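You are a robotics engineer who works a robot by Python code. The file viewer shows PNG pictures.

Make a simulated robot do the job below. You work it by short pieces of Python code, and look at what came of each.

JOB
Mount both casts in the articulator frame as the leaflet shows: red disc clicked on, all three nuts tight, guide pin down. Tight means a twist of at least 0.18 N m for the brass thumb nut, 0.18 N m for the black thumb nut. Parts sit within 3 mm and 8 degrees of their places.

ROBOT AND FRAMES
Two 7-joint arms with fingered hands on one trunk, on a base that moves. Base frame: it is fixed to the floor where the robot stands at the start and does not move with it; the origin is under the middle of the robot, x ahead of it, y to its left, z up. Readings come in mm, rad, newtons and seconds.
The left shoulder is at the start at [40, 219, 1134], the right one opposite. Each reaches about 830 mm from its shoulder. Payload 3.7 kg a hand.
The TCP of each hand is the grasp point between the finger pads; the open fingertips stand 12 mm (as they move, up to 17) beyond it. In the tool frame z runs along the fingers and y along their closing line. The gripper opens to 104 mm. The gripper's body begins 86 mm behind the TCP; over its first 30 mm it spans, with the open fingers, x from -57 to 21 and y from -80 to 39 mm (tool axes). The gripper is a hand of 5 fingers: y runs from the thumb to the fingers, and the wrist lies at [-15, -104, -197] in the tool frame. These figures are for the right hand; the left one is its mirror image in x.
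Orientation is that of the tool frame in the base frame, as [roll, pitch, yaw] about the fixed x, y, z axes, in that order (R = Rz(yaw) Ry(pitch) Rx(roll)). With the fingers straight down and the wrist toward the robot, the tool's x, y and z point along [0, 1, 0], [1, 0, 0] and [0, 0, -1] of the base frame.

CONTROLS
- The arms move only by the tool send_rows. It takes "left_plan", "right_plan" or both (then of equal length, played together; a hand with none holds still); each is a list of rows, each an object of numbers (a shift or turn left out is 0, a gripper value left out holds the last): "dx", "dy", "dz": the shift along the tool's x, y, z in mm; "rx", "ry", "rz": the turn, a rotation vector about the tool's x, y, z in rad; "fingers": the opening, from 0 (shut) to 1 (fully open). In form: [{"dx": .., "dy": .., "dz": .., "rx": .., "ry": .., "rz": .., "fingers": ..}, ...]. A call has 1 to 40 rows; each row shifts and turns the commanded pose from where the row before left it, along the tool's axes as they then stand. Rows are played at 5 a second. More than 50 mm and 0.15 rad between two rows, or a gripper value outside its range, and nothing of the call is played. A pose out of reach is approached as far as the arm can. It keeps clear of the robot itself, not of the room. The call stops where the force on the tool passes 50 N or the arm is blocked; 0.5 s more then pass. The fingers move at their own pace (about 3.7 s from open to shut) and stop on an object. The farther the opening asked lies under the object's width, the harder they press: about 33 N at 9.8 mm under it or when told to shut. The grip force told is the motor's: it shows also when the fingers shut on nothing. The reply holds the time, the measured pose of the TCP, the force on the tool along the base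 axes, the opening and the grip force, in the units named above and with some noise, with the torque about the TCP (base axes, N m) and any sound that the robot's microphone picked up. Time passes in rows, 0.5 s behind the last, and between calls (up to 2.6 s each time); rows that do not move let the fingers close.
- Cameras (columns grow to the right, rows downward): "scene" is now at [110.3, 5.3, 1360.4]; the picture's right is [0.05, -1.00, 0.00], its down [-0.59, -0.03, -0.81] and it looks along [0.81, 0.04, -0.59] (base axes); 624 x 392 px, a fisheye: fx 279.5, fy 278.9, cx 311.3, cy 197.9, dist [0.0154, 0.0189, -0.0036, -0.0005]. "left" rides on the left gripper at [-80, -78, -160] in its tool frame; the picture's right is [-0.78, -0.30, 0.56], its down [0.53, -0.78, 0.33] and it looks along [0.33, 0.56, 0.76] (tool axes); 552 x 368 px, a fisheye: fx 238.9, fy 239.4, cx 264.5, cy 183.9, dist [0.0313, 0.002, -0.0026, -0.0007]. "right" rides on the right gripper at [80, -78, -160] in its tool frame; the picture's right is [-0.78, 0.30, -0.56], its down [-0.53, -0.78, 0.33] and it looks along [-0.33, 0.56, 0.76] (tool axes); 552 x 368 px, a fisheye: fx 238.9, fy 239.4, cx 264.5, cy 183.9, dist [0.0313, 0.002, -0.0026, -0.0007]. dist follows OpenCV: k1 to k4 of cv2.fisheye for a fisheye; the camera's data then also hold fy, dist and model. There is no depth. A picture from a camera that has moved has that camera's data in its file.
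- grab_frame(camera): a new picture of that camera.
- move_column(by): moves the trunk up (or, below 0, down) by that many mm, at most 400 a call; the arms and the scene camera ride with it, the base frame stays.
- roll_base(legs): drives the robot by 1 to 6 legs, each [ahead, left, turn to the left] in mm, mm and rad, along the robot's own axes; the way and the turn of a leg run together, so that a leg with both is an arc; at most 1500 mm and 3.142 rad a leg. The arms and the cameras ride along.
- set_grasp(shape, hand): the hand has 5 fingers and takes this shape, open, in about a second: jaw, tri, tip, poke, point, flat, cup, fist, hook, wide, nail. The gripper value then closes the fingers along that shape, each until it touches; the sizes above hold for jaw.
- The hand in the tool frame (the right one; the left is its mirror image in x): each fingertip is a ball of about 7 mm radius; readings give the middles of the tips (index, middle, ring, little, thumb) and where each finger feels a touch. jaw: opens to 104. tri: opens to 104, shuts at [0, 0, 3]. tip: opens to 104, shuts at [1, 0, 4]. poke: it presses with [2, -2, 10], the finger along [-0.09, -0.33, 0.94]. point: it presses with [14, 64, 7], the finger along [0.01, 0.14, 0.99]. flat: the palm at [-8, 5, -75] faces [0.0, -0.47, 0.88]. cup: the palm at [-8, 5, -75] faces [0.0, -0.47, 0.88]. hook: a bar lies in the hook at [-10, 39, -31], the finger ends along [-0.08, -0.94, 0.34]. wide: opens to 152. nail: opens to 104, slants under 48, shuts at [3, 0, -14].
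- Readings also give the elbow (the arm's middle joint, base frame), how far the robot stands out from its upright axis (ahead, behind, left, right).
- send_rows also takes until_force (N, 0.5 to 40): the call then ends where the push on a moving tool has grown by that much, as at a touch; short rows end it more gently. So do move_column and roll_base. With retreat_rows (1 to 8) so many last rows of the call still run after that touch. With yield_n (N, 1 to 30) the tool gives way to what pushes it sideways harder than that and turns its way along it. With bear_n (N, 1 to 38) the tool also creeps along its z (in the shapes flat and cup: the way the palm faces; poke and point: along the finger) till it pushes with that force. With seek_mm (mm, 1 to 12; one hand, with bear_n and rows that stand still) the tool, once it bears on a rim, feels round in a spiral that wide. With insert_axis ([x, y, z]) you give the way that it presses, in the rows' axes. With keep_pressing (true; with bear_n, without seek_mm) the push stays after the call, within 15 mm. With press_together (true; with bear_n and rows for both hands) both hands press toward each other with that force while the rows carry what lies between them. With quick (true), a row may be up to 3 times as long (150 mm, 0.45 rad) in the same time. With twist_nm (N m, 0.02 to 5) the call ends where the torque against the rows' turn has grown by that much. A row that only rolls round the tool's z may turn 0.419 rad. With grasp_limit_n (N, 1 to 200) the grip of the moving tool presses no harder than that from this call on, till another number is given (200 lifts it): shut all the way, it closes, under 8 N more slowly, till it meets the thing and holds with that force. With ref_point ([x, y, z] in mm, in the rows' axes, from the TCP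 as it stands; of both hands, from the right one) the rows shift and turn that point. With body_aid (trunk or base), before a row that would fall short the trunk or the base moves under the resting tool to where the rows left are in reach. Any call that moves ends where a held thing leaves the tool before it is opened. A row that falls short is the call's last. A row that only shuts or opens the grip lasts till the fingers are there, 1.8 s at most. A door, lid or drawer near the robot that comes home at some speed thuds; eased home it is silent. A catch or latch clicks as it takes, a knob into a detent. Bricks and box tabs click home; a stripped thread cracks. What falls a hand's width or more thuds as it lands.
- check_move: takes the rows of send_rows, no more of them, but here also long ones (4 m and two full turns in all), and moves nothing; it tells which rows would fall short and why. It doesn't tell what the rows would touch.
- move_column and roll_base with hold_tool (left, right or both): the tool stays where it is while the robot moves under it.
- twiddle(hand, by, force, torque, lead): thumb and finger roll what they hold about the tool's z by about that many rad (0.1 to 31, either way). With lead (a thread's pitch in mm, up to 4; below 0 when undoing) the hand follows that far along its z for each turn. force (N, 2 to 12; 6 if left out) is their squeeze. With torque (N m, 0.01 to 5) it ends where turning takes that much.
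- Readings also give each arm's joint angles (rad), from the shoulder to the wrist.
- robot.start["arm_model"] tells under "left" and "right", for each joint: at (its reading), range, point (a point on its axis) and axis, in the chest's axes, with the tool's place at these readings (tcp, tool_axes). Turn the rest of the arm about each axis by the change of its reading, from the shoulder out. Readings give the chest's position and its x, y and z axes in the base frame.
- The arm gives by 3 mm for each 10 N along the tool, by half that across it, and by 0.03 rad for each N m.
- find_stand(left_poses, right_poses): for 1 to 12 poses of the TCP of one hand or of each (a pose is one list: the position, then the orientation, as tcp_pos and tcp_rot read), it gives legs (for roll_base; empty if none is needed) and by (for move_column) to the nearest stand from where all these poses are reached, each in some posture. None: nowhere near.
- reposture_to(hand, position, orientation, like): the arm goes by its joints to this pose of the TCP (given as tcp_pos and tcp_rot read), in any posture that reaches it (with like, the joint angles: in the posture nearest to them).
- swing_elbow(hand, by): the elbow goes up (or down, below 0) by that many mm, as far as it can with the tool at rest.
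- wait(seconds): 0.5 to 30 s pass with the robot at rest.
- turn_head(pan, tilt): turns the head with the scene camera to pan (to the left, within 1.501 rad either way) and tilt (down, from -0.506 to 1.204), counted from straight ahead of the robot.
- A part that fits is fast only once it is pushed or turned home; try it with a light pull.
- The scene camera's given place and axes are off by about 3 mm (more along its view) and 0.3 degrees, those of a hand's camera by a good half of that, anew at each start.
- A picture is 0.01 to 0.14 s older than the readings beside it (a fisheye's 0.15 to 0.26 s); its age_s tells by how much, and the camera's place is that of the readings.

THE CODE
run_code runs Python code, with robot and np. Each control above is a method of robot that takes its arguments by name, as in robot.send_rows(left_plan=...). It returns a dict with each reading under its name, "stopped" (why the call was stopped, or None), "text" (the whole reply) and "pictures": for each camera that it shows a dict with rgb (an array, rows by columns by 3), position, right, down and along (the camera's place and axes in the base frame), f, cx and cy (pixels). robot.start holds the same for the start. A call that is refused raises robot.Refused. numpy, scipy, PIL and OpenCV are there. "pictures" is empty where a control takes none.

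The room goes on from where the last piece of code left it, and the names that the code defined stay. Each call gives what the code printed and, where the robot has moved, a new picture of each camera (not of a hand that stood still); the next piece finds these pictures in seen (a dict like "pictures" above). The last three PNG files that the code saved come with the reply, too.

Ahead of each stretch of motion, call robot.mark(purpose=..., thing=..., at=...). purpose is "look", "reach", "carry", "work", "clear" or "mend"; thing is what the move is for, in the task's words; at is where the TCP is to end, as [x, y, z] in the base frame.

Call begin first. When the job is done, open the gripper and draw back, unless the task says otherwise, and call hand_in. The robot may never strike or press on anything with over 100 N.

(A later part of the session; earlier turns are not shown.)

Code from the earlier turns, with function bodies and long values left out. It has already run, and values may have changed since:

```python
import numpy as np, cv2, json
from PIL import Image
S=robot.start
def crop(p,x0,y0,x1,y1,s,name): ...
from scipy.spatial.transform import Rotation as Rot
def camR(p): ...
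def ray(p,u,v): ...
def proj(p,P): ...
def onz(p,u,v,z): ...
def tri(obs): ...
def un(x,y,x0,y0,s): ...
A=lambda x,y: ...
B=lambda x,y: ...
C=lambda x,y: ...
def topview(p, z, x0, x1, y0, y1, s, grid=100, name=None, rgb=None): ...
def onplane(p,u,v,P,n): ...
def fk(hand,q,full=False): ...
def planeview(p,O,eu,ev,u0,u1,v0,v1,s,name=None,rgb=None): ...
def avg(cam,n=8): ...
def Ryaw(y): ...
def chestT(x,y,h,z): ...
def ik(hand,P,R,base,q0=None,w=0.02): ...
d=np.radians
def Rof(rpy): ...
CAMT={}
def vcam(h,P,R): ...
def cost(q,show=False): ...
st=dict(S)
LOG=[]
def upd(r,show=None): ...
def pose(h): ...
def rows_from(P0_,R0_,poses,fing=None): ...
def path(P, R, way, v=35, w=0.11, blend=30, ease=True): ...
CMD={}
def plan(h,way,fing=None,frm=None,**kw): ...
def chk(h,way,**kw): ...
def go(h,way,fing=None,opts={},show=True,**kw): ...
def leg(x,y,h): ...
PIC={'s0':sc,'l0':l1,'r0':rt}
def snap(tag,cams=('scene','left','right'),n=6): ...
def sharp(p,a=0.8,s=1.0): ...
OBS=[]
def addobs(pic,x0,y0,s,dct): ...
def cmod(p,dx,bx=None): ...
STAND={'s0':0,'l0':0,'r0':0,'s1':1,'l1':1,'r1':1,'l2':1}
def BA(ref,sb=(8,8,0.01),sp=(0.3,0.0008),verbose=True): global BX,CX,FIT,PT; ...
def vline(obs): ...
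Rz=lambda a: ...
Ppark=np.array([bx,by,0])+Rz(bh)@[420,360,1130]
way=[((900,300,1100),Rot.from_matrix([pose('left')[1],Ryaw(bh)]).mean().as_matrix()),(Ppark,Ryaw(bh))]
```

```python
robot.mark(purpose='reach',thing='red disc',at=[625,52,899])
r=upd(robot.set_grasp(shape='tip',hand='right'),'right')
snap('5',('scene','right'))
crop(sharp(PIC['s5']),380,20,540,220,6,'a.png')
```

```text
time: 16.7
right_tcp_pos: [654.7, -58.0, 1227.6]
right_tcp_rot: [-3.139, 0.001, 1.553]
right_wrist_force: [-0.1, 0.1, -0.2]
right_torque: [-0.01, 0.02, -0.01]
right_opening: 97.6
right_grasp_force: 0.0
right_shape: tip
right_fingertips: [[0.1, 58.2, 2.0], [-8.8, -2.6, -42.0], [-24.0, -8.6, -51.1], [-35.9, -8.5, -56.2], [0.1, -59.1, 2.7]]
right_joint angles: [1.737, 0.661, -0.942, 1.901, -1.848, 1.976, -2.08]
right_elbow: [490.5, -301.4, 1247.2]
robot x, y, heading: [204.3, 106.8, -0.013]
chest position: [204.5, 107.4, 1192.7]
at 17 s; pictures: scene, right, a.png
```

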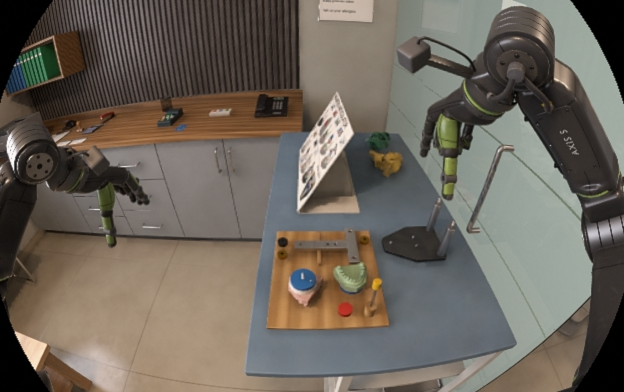

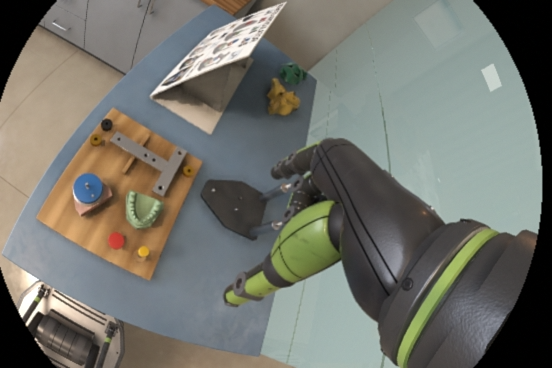

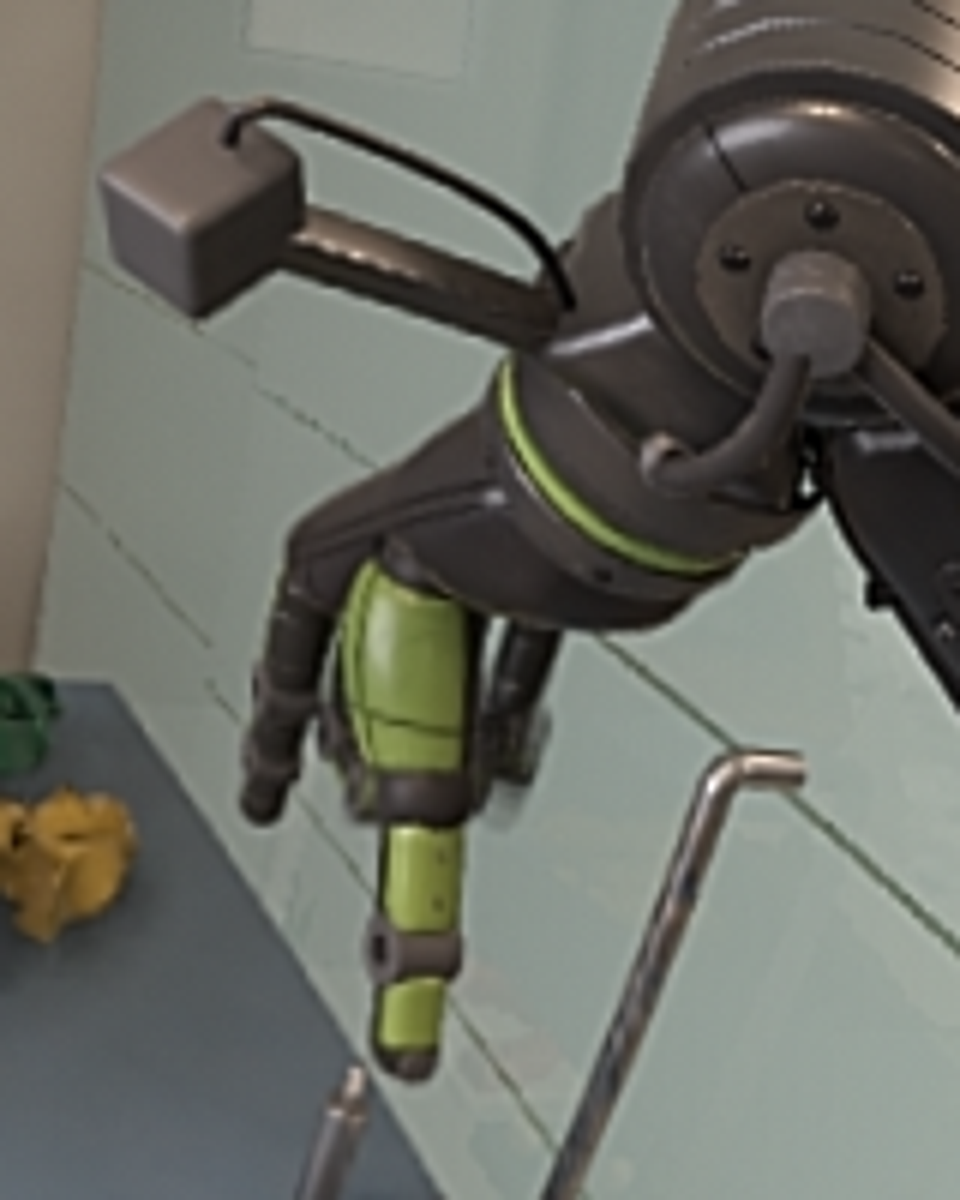

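```python
def gray(p): return cv2.cvtColor(p['rgb'],cv2.COLOR_RGB2GRAY)
def track(a,b,names):
    X=np.array([PT[n] for n in names]); u0=proj(cmod(PIC[a],CX[PIC[a]['cam']]),X); u1=proj(cmod(PIC[b],CX[PIC[b]['cam']]),X)
    t,ok,_=cv2.calcOpticalFlowPyrLK(gray(PIC[a]),gray(PIC[b]),u0.astype(np.float32),None,winSize=(15,15),maxLevel=1)
    print(a,b,'pred',(u1-u0).mean(0),'seen',(t-u0).mean(0),(t-u0).std(0))
nm=['hole a','hole b','hole c','hole f','brass1','brass2','ball','black']
track('r4','r5',nm);track('s4','s5',nm)
for k in('r0','r1','r4','r5'):
    p=PIC[k];R=Rof(p['st']['right_tcp_rot']);print(k,p['position'],R.T@(p['position']-p['st']['right_tcp_pos']),np.degrees(Rot.from_matrix(R.T@camR(p)@CAMT['right'][1].T).as_rotvec()))
for k in('l0','l1','l2','l3','l4'):
    p=PIC[k];R=Rof(p['st']['left_tcp_rot']);print(k,p['position'],R.T@(p['position']-p['st']['left_tcp_pos']),np.degrees(Rot.from_matrix(R.T@camR(p)@CAMT['left'][1].T).as_rotvec()))
for L in [S]+LOG:
    for h in ('right',):
        p,r_=fk(h,L[h+'_joint angles']);Rc=np.array(L['chest axes']).T;print(L['time'],h,np.array(L[h+'_tcp_pos'])-(L['chest position']+Rc@p))
def Rtool(yaw,lean=0,pitch=0): # degrees; lean: body toward tool +x; pitch: body toward tool -y
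    return Ryaw(d(yaw))@Rot.from_rotvec([0,-d(lean),0]).as_matrix()@Rot.from_rotvec([-d(pitch),0,0]).as_matrix()
Pg=np.array([625.4,52,899])
for yaw,lean in[(25,15),(30,20),(35,20),(40,15),(40,20)]:
    R=Rtool(yaw,lean);print(yaw,lean,[ (R.T@(np.array([622.3,.7,z])-Pg)).round() for z in(920,960,984,1002)],'cam',Pg+R@[80,-78,-160],'wrist',Pg+R@[-15,-104,-197])
    chk('right',[(Pg+[0,0,130],R),(Pg,R)])
```

```text
r4 r5 pred [ 0.17 -0.06] seen [0.03 0.12] [0.12 0.08]
s4 s5 pred [-0.35 -0.03] seen [0.06 0.04] [0.07 0.09]
r0 [ 376.   -77.3 1328.4] [  80.58  -78.54 -161.09] [0. 0. 0.]
r1 [ 435.   -24.5 1388. ] [  79.34  -77.87 -161.06] [-0.14  0.17 -0.09]
r4 [ 578.2   23.4 1388.8] [  79.04  -76.78 -161.18] [-0.08 -0.1  -0.02]
r5 [ 577.9   22.6 1387.8] [  79.06  -78.64 -160.08] [-0.11  0.03 -0.13]
l0 [ 417.9  189.2 1314.6] [ -80.24  -77.87 -159.7 ] [-0. -0. -0.]
l1 [ 665.3  119.4 1373.8] [ -79.67  -77.24 -159.62] [0.13 0.1  0.18]
l2 [1083.9  341.7 1213.9] [ -79.68  -76.09 -159.94] [ 0.16  0.05 -0.  ]
l3 [ 677.8  239.5 1290.9] [ -80.02  -79.27 -157.91] [-0.01  0.08  0.  ]
l4 [ 544.8  381.6 1290.7] [ -81.04  -76.73 -160.19] [ 0.18 -0.07 -0.09]
0.0 right [ 3.84  0.98 -1.47]
1.4 right [ 2.62  0.09 -0.95]
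4.5 right [ 2.87 -1.14 -1.6 ]
8.9 right [ 2.34 -1.81 -2.16]
13.1 right [ 3.   -2.44 -2.17]
15.8 right [ 1.65  0.35 -2.69]
16.7 right [ 3.6   0.82 -1.35]
25 15 [array([-49., -24.,  -9.]), array([-59., -24., -47.]), array([-66., -24., -70.]), array([-70., -24., -88.])] cam [ 504.55  126.6  1032.84] wrist [ 515.72   41.13 1093.17]
13 rows: every row is in reach
right fingertips at the last pose, as now bent (base frame): [[676.0, 75.0, 898.0], [619.0, 53.0, 948.0], [621.0, 39.0, 960.0], [625.0, 29.0, 968.0], [569.0, 25.0, 898.0]]
30 20 [array([-47., -28.,  -5.]), array([-61., -28., -43.]), array([-69., -28., -65.]), array([-76., -28., -82.])] cam [ 492.9   125.5  1021.99] wrist [ 508.69   46.14 1089.25]
13 rows: every row is in reach
right fingertips at the last pose, as now bent (base frame): [[674.0, 79.0, 898.0], [617.0, 56.0, 947.0], [620.0, 43.0, 960.0], [623.0, 35.0, 970.0], [572.0, 20.0, 898.0]]
35 20 [array([-45., -32.,  -6.]), array([-59., -32., -44.]), array([-67., -32., -66.]), array([-73., -32., -83.])] cam [ 487.    113.67 1021.99] wrist [ 509.65   35.99 1089.25]
13 rows: every row is in reach
right fingertips at the last pose, as now bent (base frame): [[671.0, 84.0, 898.0], [616.0, 55.0, 947.0], [620.0, 43.0, 960.0], [625.0, 35.0, 970.0], [575.0, 16.0, 898.0]]
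40 15 [array([-41., -35., -11.]), array([-52., -35., -49.]), array([-58., -35., -72.]), array([-63., -35., -90.])] cam [ 489.36   92.78 1032.84] wrist [ 522.27   13.11 1093.17]
13 rows: every row is in reach
right fingertips at the last pose, as now bent (base frame): [[668.0, 88.0, 898.0], [619.0, 51.0, 948.0], [624.0, 39.0, 960.0], [630.0, 30.0, 969.0], [578.0, 12.0, 898.0]]
40 20 [array([-42., -35.,  -7.]), array([-56., -35., -45.]), array([-64., -35., -67.]), array([-70., -35., -84.])] cam [ 482.15  101.37 1021.99] wrist [ 511.48   25.97 1089.25]
13 rows: every row is in reach
right fingertips at the last pose, as now bent (base frame): [[668.0, 88.0, 898.0], [616.0, 55.0, 947.0], [621.0, 43.0, 960.0], [626.0, 35.0, 970.0], [578.0, 12.0, 898.0]]
at 19 s; pictures: scene
```

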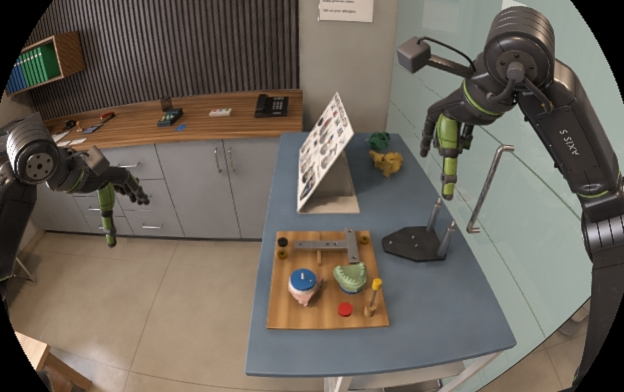

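```python
CMD['right']=(np.array([654.0,-57.5,1227.6]),Rof([-3.139,0.001,1.554]))
Rg=Rtool(28,20)
r=go('right',[(Pg+Rg@[6,0,-150],Rg),(Pg+Rg@[0,0,-50],Rg)],fing=0.42,blend=60)
snap('6',('scene','right')); STAND.update(s5=2,r5=2,s6=2,r6=2)
crop(sharp(PIC['r6']),60,0,400,300,4.5,'a.png')
```

```text
time: 25.0
right_tcp_pos: [618.6, 64.0, 946.9]
right_tcp_rot: [3.141, 0.352, 2.064]
right_wrist_force: [-0.3, -0.1, -0.4]
right_torque: [-0.04, 0.0, 0.01]
right_opening: 44.0
right_grasp_force: 0.0
right_shape: tip
right_fingertips: [[-0.2, 28.7, 3.8], [-8.8, -4.4, -47.1], [-25.1, -6.9, -54.4], [-35.9, -7.0, -61.8], [-0.2, -30.3, 2.8]]
right_joint angles: [1.56, 0.408, -1.765, 2.185, -2.41, 1.541, -1.911]
right_elbow: [534.2, -226.9, 1188.8]
right joints allow a turn about the tool's z of: [5.236, -0.873]
robot x, y, heading: [204.3, 106.8, -0.013]
chest position: [204.7, 109.2, 1192.1]
12 rows; err [ 1.23 -3.1   0.92] [-0.13 -0.11  0.27] stopped: None
at 25 s; pictures: scene, right, a.png
```

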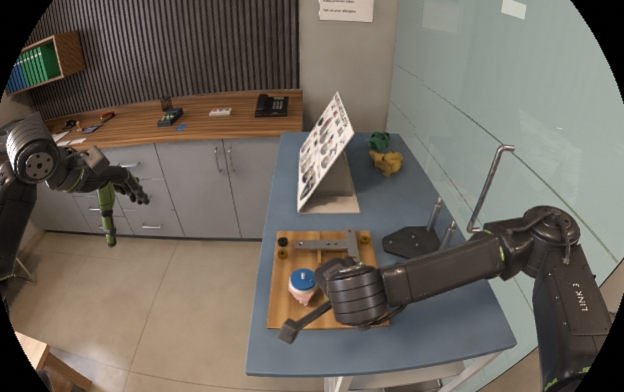

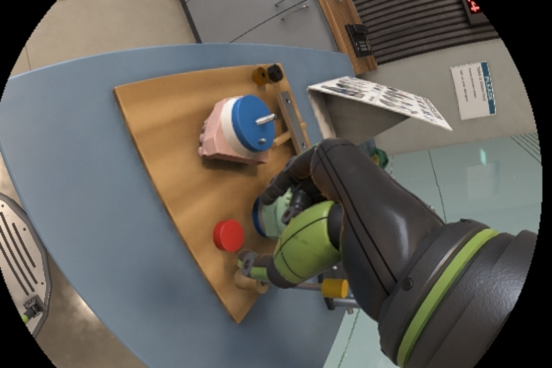

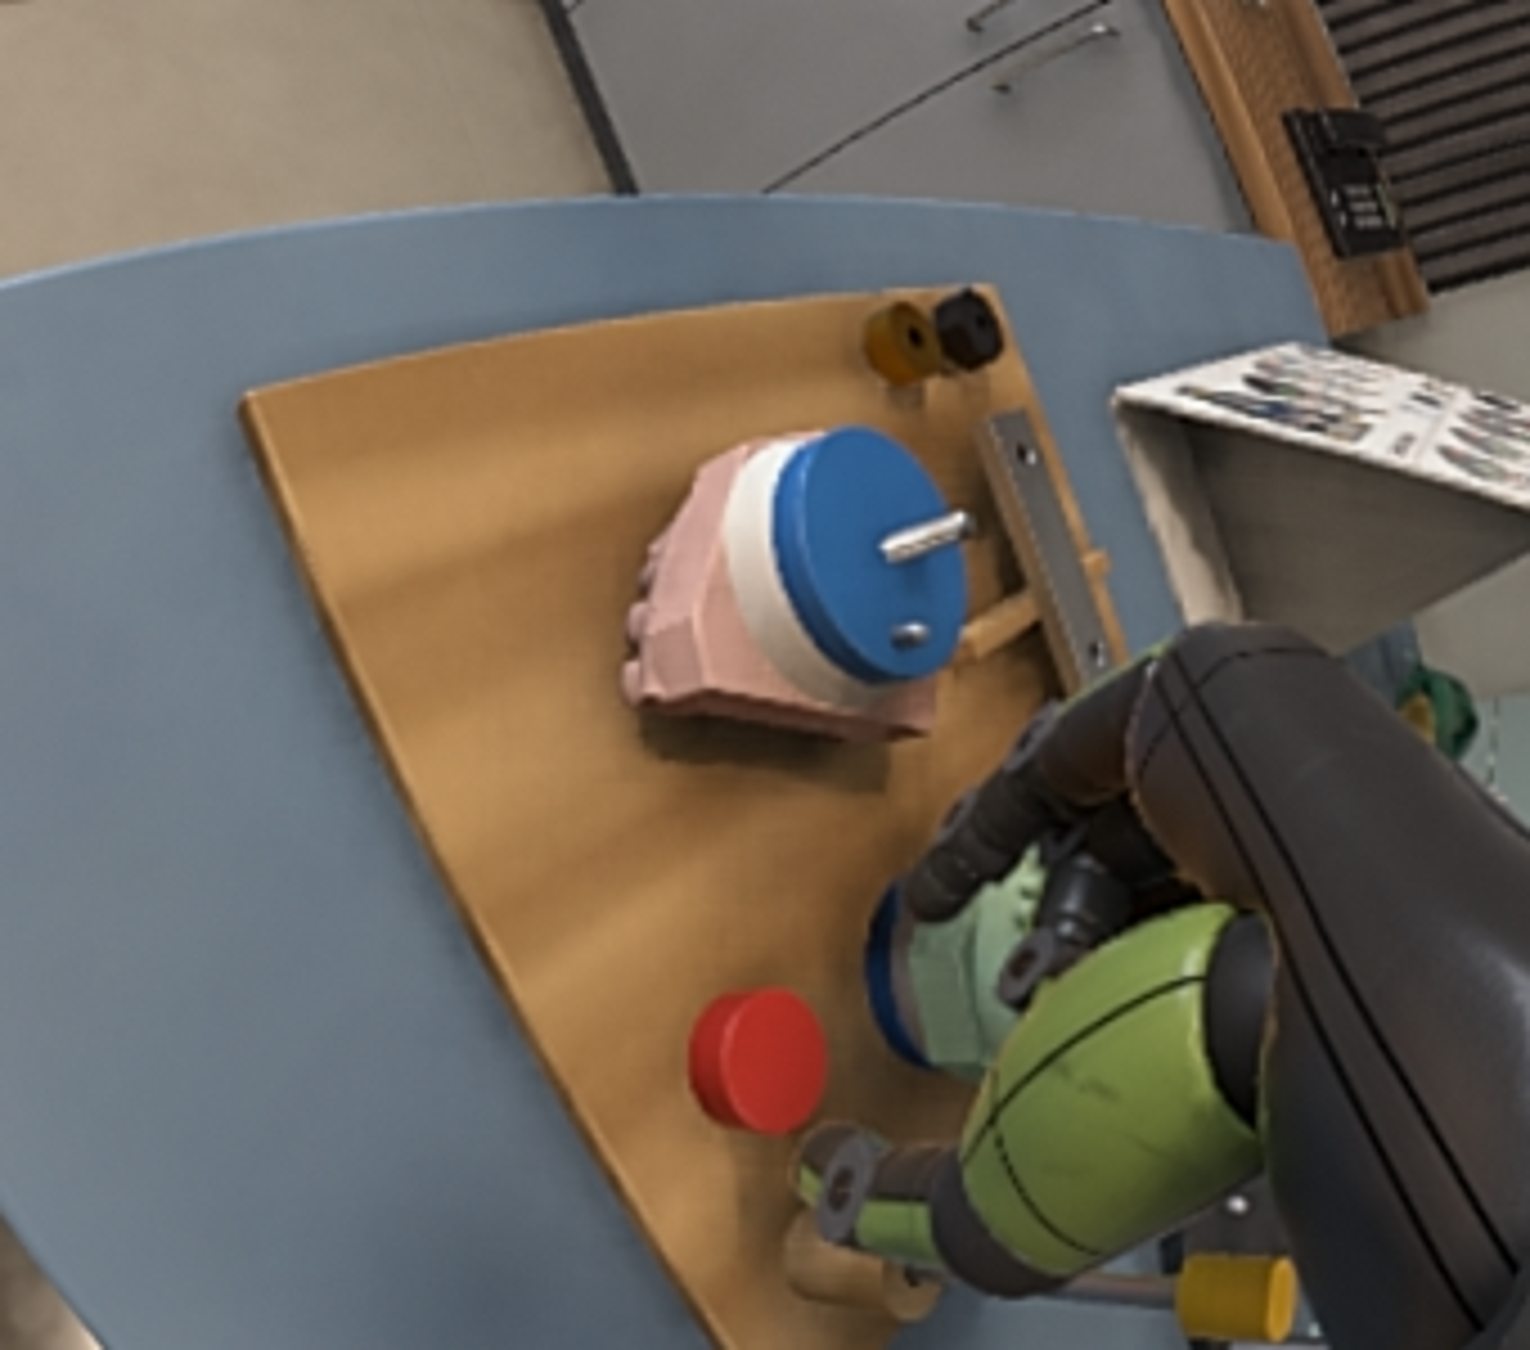

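```python
addobs('r6',60,0,4.5,{'tray nl':(254,393),'tray fl':(993,283),'brass1':(915,337),'black':(979,322),'hole f':(1026,453),'hole c':(1095,653),'red':(774,1060),'stud top':(968,522),'ucpin':(918,633),'pin top':(1282,1299),'peg1':(1238,1204)})
OBS[:]=[o for o in OBS if not(o[1] in('s0','r0','l0') and o[0].startswith(('tray','leaf','black','brass')))]
BA(2,sb=(1,1,0.001),sp=(0.45,0.001))
def tcp_of(p,h='right'):
    R=camR(p)@CAMT[h][1].T; return p['position']-R@np.array([79.6 if h=='right' else -80.1,-77.8,-160.3]),R
print(tcp_of(PIC['r6'])[0],CMD['right'][0])
def circ(C,r,n=(0,0,1),N=72,a0=0,a1=360):
    n=np.array(n,float);n/=np.linalg.norm(n);a=np.array([1.,0,0]);a=a-n*(a@n);a/=np.linalg.norm(a);b=np.cross(n,a)
    t=np.radians(np.linspace(a0,a1,N));return np.array(C,float)+r*(np.cos(t)[:,None]*a+np.sin(t)[:,None]*b)
def over(p,C,half,s,curves=(),ptsl=(),name=None,gam=1.0):
    u,v=proj(p,C);x0=int(round(u-half));y0=int(round(v-half))
    im=np.array(Image.fromarray(sharp(p)).crop((x0,y0,x0+2*half,y0+2*half)).resize((int(2*half*s),)*2,Image.BICUBIC))
    if gam!=1: im=(255*(im/255.)**gam).astype(np.uint8)
    T=lambda X:np.round(((proj(p,X)-[x0,y0]+0.5)*s-0.5)*16).astype(np.int32)
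    for c_ in curves: cv2.polylines(im,[T(c_)],False,(0,255,255),1,cv2.LINE_AA,4)
    for X in ptsl: cv2.circle(im,tuple(int(a) for a in T(X)),40,(255,0,255),-1,cv2.LINE_AA,4)
    cv2.putText(im,f'{x0},{y0},{s}',(3,14),0,0.5,(255,255,255),1)
    if name: Image.fromarray(im).save(name)
    return im
def save(ims,name,cols=None):
    cols=cols or len(ims); H=max(i.shape[0] for i in ims);W=max(i.shape[1] for i in ims)
    ims=[np.pad(i,((0,H-i.shape[0]),(0,W-i.shape[1]),(0,0))) for i in ims]
    while len(ims)%cols: ims.append(ims[0]*0)
    Image.fromarray(np.vstack([np.hstack(ims[i:i+cols]) for i in range(0,len(ims),cols)])).save(name)
C_=PT['red']
P,R=tcp_of(PIC['r6']); tips=P+np.array(st['right_fingertips'])@R.T
cv=[circ(C_,15),circ(C_-[0,0,12],15)]
save([over(FIT['r6'],C_+[0,0,25],50,8,cv+[circ(t,7,t-FIT['r6']['position']) for t in tips[[0,1,4]]]),over(FIT['r4'],C_,25,16,cv)],'a.png')
```

```text
ball [830.   -79.69 899.84] [1.11 0.89 1.24]
black [820.61 208.58 903.19] [1.08 0.72 1.28]
brass1 [776.48 204.04 903.15] [1.04 0.69 1.26]
brass2 [837.17  -7.84 903.86] [1.08 0.84 1.23]
handle [ 914.95 -367.86  866.26] [1.73 1.82 1.92]
hole a [858.34  31.15 911.61] [1.08 0.82 1.2 ]
hole b [762.7   26.39 911.73] [1.04 0.76 1.24]
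hole c [807.21  90.61 911.24] [1.05 0.75 1.21]
hole d [807.92  70.97 911.82] [1.06 0.77 1.26]
hole f [803.53 160.34 911.59] [1.04 0.72 1.21]
leaf base [972.68  -9.39 883.84] [1.44 1.02 1.51]
leaf bl [962.35 181.22 882.63] [1.12 0.86 1.23]
peg1 [ 818.02 -149.81  900.65] [1.15 0.94 1.27]
peg2 [ 850.2  -148.43  900.75] [1.17 0.98 1.28]
pin top [ 621.54    0.48 1004.7 ] [0.95 0.7  1.15]
post1 [ 790.73 -214.68 1010.13] [1.2  1.05 1.31]
post2 [ 885.89 -207.98 1009.58] [1.46 1.25 1.52]
red [624.62  51.4  900.59] [0.97 0.68 1.21]
sh1 [ 790.79 -215.12  988.68] [1.2  1.04 1.31]
sh2 [ 885.67 -208.36  988.7 ] [1.36 1.19 1.44]
stud top [674.07 144.36 958.95] [0.97 0.66 1.17]
tray fl [872.88 231.61 887.23] [1.07 0.74 1.19]
tray fr [885.4  -26.86 889.55] [1.15 0.93 1.29]
tray nl [574.98 214.68 888.76] [0.95 0.65 1.31]
tray nr [588.5  -41.94 890.36] [1.   0.77 1.37]
ucpin [665.37 126.34 944.8 ] [0.95 0.66 1.17]
scene [-0.11 -2.81 -4.35] [-0.3  -0.21 -0.32] +- [1.02 1.15 1.38]
left [ 0.94 -0.3   2.18] [-0.1  -0.04 -0.16] +- [0.78 0.71 1.33]
right [ 0.06  0.16 -0.29] [-0.2  -0.05 -0.28] +- [0.8  0.73 1.25]
stand 0 [ 1.04 -0.76] -0.013357119410949464
stand 1 [-0.14  0.48] -0.03194532252367837
{'l0': 0.21, 'l1': 0.17, 'l2': 0.23, 'l3': 0.25, 'l4': 0.27, 'r0': 0.3, 'r1': 0.2, 'r4': 0.24, 'r6': 0.44, 's0': 0.29, 's1': 0.27, 's4': 0.21}
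[615.85  65.19 947.21] [617.37  67.1  945.98]
at 25 s; pictures: a.png
```

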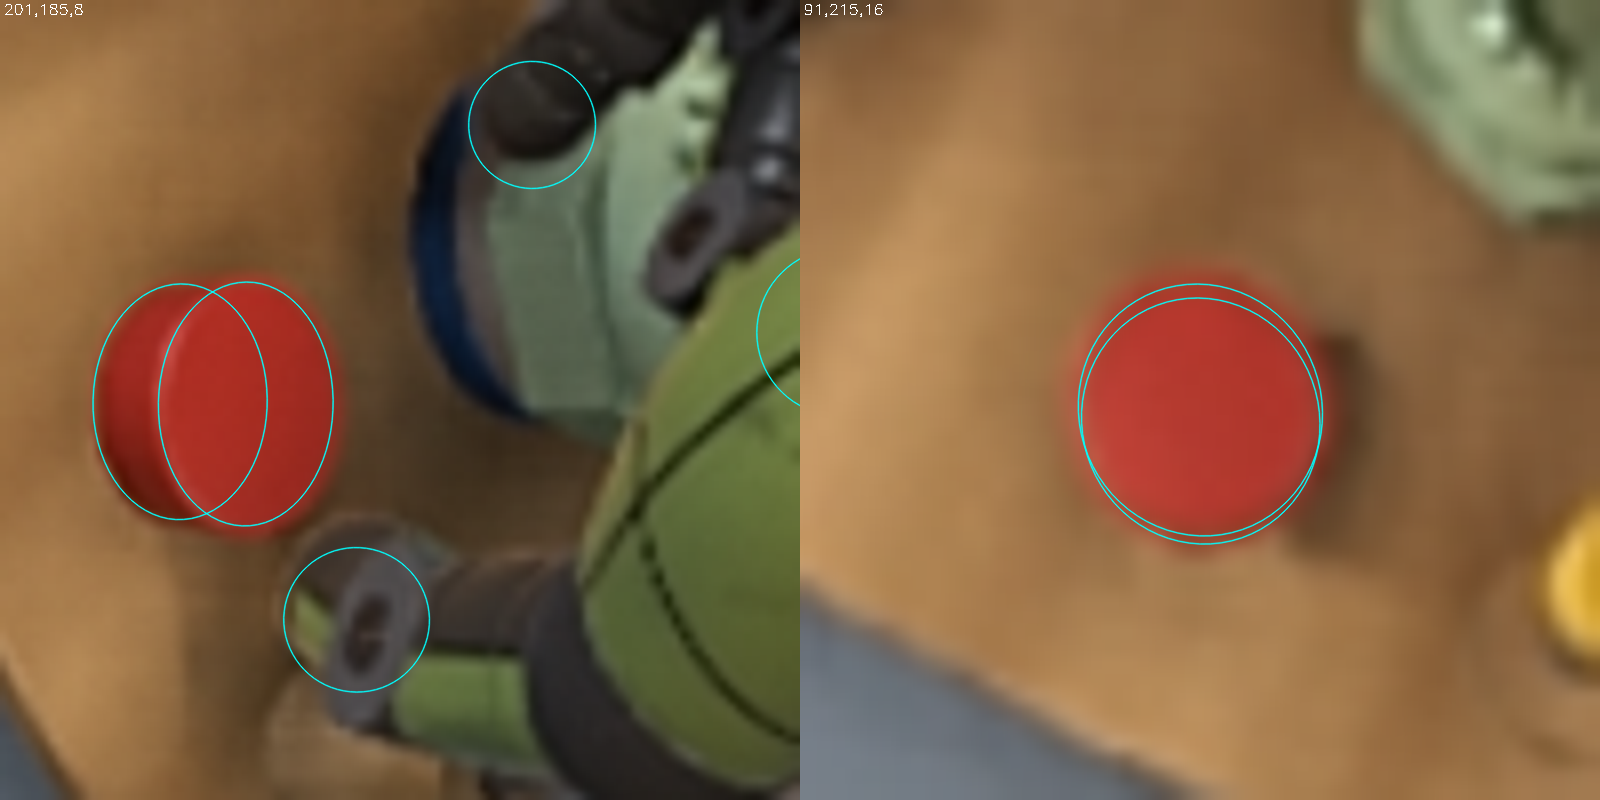

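```python
def meanR(keys,h): return Rot.from_matrix([Rof(PIC[k]['st'][h+'_tcp_rot']).T@camR(PIC[k]) for k in keys]).mean().as_matrix()
CAMT['right']=(np.array([79.6,-77.9,-160.4]),meanR(['r0','r1','r4','r5','r6'],'right'))
CAMT['left']=(np.array([-79.8,-77.7,-160.0]),meanR(['l0','l1','l2','l3','l4'],'left'))
print(CAMT['right'][1].T.round(4).tolist(),CAMT['left'][1].T.round(4).tolist())
def tcp_of(p,h='right'):
    R=camR(p)@CAMT[h][1].T; return p['position']-R@CAMT[h][0],R
def toolcam(p,h='right'):
    q=dict(p);M=CAMT[h][1];q.update(position=CAMT[h][0],right=M[:,0],down=M[:,1],along=M[:,2]);return cmod(q,CX[h])
ims=[]
for k,h in(('r4','right'),('r5','right'),('r6','right'),('l4','left')):
    q=toolcam(PIC[k],h);tp=np.array(PIC[k]['st'][h+'_fingertips'])
    for i in(0,4): ims.append(over(q,tp[i],24,8,[circ(t,7,t-q['position']) for t in tp],gam=0.7))
save(ims,'a.png',4)
p=PIC['r6'];R=Rof(p['st']['right_tcp_rot']);print(np.degrees(Rot.from_matrix(tcp_of(p)[1]@R.T).as_rotvec()),np.degrees(Rot.from_matrix(tcp_of(p)[1]@CMD['right'][1].T).as_rotvec()))
print(FIT['r6']['position']-p['position'],np.degrees(Rot.from_matrix(camR(p).T@camR(FIT['r6'])).as_rotvec()))
L=LOG[-1];p_,r_=fk('right',L['right_joint angles']);Rc=np.array(L['chest axes']).T;print(L['chest position']+Rc@p_)
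for o in OBS:
    if o[1]=='r6': print(o[0],proj(FIT['r6'],PT[o[0]])-o[2:4])
```

```text
[[-0.776, 0.296, -0.557], [-0.535, -0.7766, 0.3326], [-0.3341, 0.5561, 0.761]] [[-0.7762, -0.2958, 0.5568], [0.5347, -0.7768, 0.3326], [0.3342, 0.5559, 0.7611]]
[-0.03  0.14 -0.08] [-0.17  0.03  0.19]
[ 0.32  0.49 -0.25] [-0.15 -0.03 -0.28]
[615.26  65.68 947.49]
tray nl [-1.79 -0.09]
tray fl [-0.37  0.16]
brass1 [0.4  0.14]
black [0.38 0.27]
hole f [-0.01 -0.02]
hole c [ 0.22 -0.07]
red [ 0.1  -0.17]
stud top [-0.18  0.04]
ucpin [0.08 0.04]
pin top [-0.33 -0.23]
peg1 [ 0.18 -0.43]
at 25 s; pictures: a.png
```

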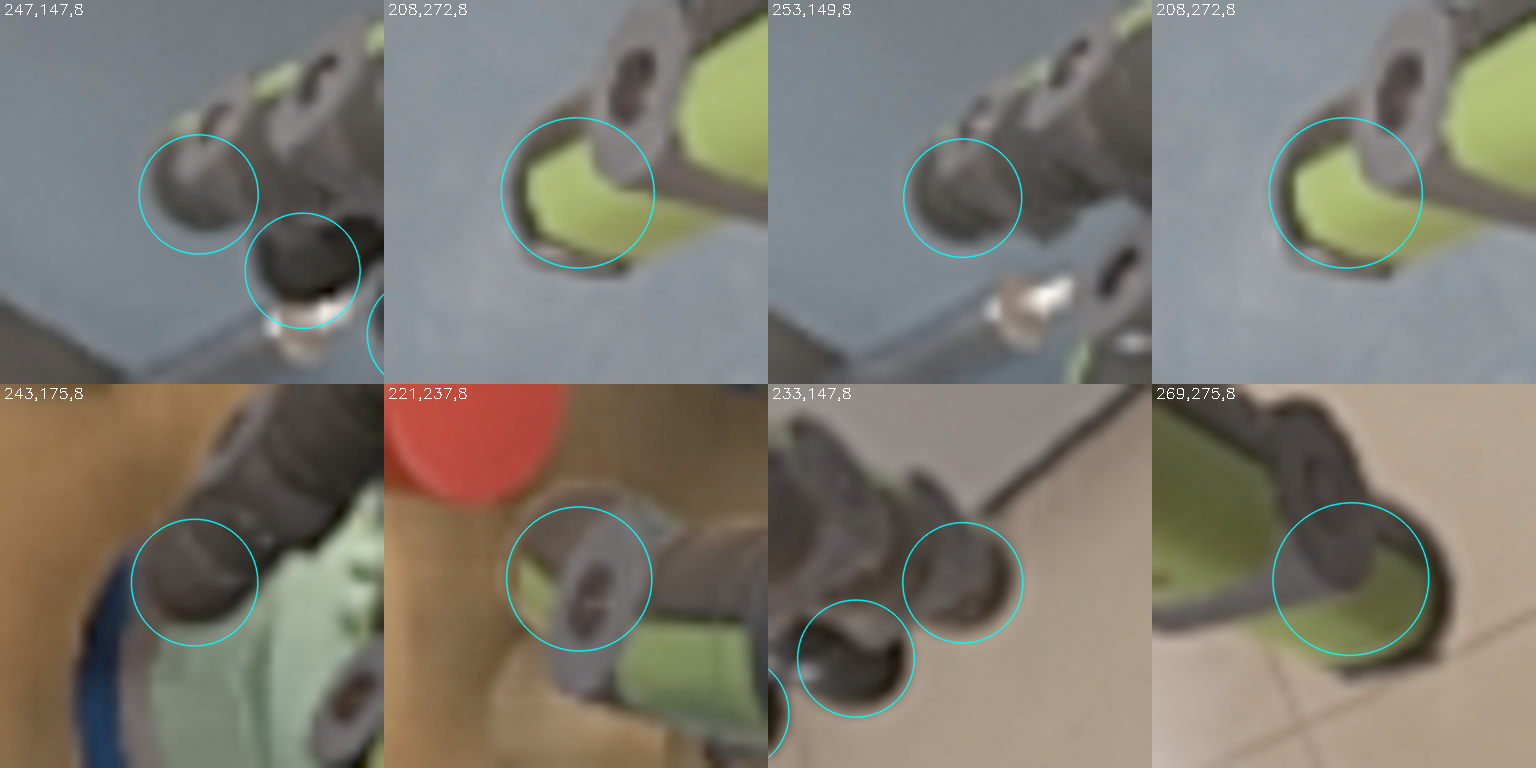

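```python
CMD['right']=(np.array([616.3,65.2,947.1]),CMD['right'][1])
Pg=np.array([624.6,51.2,897.3])-Rg@[0.3,0.7,3.3]; print(Pg)
r=go('right',[(Pg,Rg)],v=10,opts=dict(until_force=4))
def grip(h,f,n=2,**kw):
    return upd(robot.send_rows(**{h+'_plan':[{'fingers':f}]+[{} for _ in range(n)]},**kw),h)
if r['stopped'] is None or pose('right')[0][2]<903:
    r=grip('right',0,grasp_limit_n=22)
snap('7',('right',)); STAND['r7']=2
crop(sharp(PIC['r7']),190,140,370,310,7,'a.png')
```

```text
[623.58  51.62 900.5 ]
time: 28.1
right_tcp_pos: [624.6, 51.6, 900.8]
right_tcp_rot: [3.139, 0.352, 2.063]
right_wrist_force: [0.0, -0.2, 1.5]
right_torque: [0.07, -0.01, -0.02]
right_opening: 44.0
right_grasp_force: 0.1
right_shape: tip
right_fingertips: [[-0.2, 28.7, 3.8], [-8.8, -4.4, -47.1], [-25.1, -6.9, -54.4], [-35.9, -7.0, -61.8], [-0.2, -30.3, 2.8]]
right_touch: [[2.4, 31.9, 12.1], -, -, -, -]
right_joint angles: [1.48, 0.443, -1.854, 2.147, -2.546, 1.463, -1.899]
right_elbow: [529.9, -233.2, 1160.3]
right joints allow a turn about the tool's z of: [5.236, -0.873]
robot x, y, heading: [204.3, 106.8, -0.013]
chest position: [204.6, 109.1, 1192.1]
7 rows; err [ 1.02 -0.02  0.3 ] [-0.08 -0.2   0.25] stopped: None
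time: 30.2
right_tcp_pos: [625.9, 52.0, 902.2]
right_tcp_rot: [3.137, 0.35, 2.06]
right_wrist_force: [1.5, -2.4, 6.7]
right_mean force: [0.55, -0.25, 3.64]
right_torque: [0.05, -0.11, -0.07]
right_opening: 25.1
right_grasp_force: 22.0
right_shape: tip
right_fingertips: [[2.7, 18.1, 4.0], [-9.3, -4.1, -56.0], [-25.5, -7.4, -63.8], [-36.3, -6.8, -68.7], [0.8, -22.3, 3.3]]
right_touch: [[3.8, 16.2, 6.0], -, -, -, [0.6, -17.1, 2.7]]
right_joint angles: [1.482, 0.443, -1.852, 2.145, -2.546, 1.464, -1.901]
right_elbow: [529.9, -233.2, 1160.3]
right joints allow a turn about the tool's z of: [5.236, -0.873]
robot x, y, heading: [204.3, 106.7, -0.013]
chest position: [204.2, 108.7, 1192.1]
at 30 s; pictures: scene, right, a.png
```

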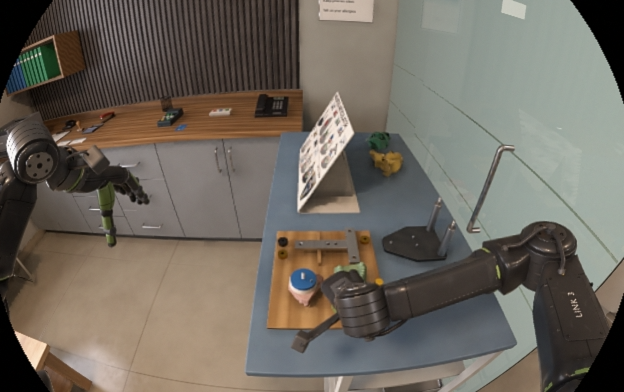

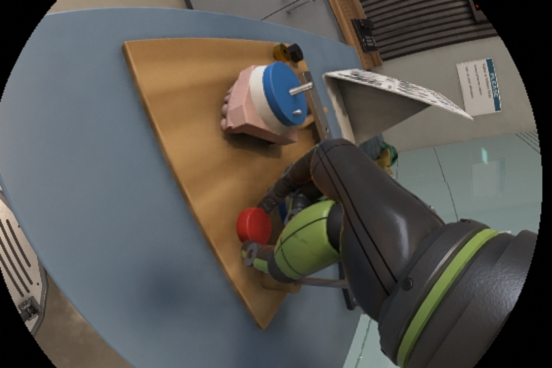

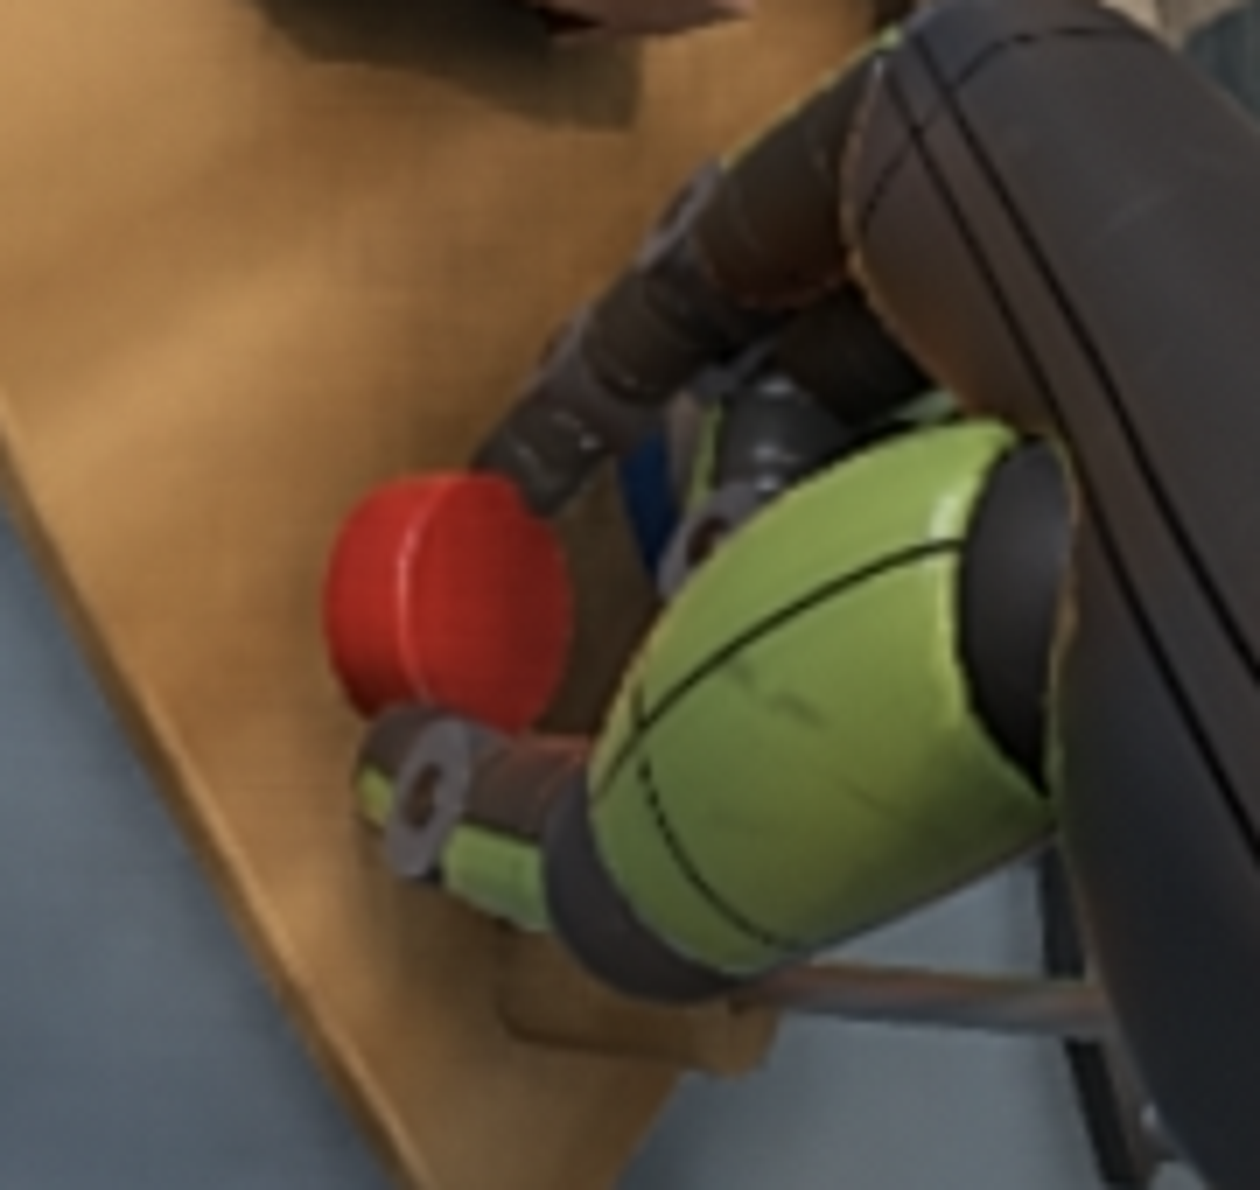

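```python
Rp=Rtool(8,20)
ball=PT['ball'].copy()
Ph=np.array([ball[0],ball[1],932])-Rp@[2.2,-0.4,4.3]
robot.mark(purpose='carry',thing='red disc',at=[float(Ph[0]),float(Ph[1]),906.0])
r=go('right',[(Pg+Rg@[0,0,-105],Rg),(Ph+[-25,20,45],Rp),(Ph,Rp)],v=25,blend=45)
snap('8',('right','scene')); STAND['r8']=2; STAND['s8']=2
crop(sharp(PIC['r8']),130,100,370,368,5.5,'a.png')
```

```text
time: 35.2
right_tcp_pos: [830.5, -79.3, 936.1]
right_tcp_rot: [3.141, 0.352, 1.711]
right_wrist_force: [-0.1, -0.3, -1.1]
right_torque: [0.03, -0.02, 0.0]
right_opening: 24.7
right_grasp_force: 10.4
right_shape: tip
right_fingertips: [[0.2, 18.7, 4.5], [-9.0, -1.7, -59.0], [-25.0, -5.0, -65.8], [-37.2, -5.2, -71.5], [-0.3, -21.9, 2.8]]
right_touch: [[-0.6, 14.0, 4.6], -, -, -, [-1.0, -15.9, 3.1]]
right_joint angles: [1.532, 0.513, -1.721, 1.426, -2.306, 1.189, -2.292]
right_elbow: [522.8, -257.0, 1177.2]
right joints allow a turn about the tool's z of: [1.571, -0.524]
robot x, y, heading: [204.3, 106.7, -0.013]
chest position: [206.1, 107.8, 1192.0]
19 rows; err [ 0.02  0.92 -0.69] [-0.16 -0.06  0.04] stopped: None
at 35 s; pictures: scene, right, a.png
```

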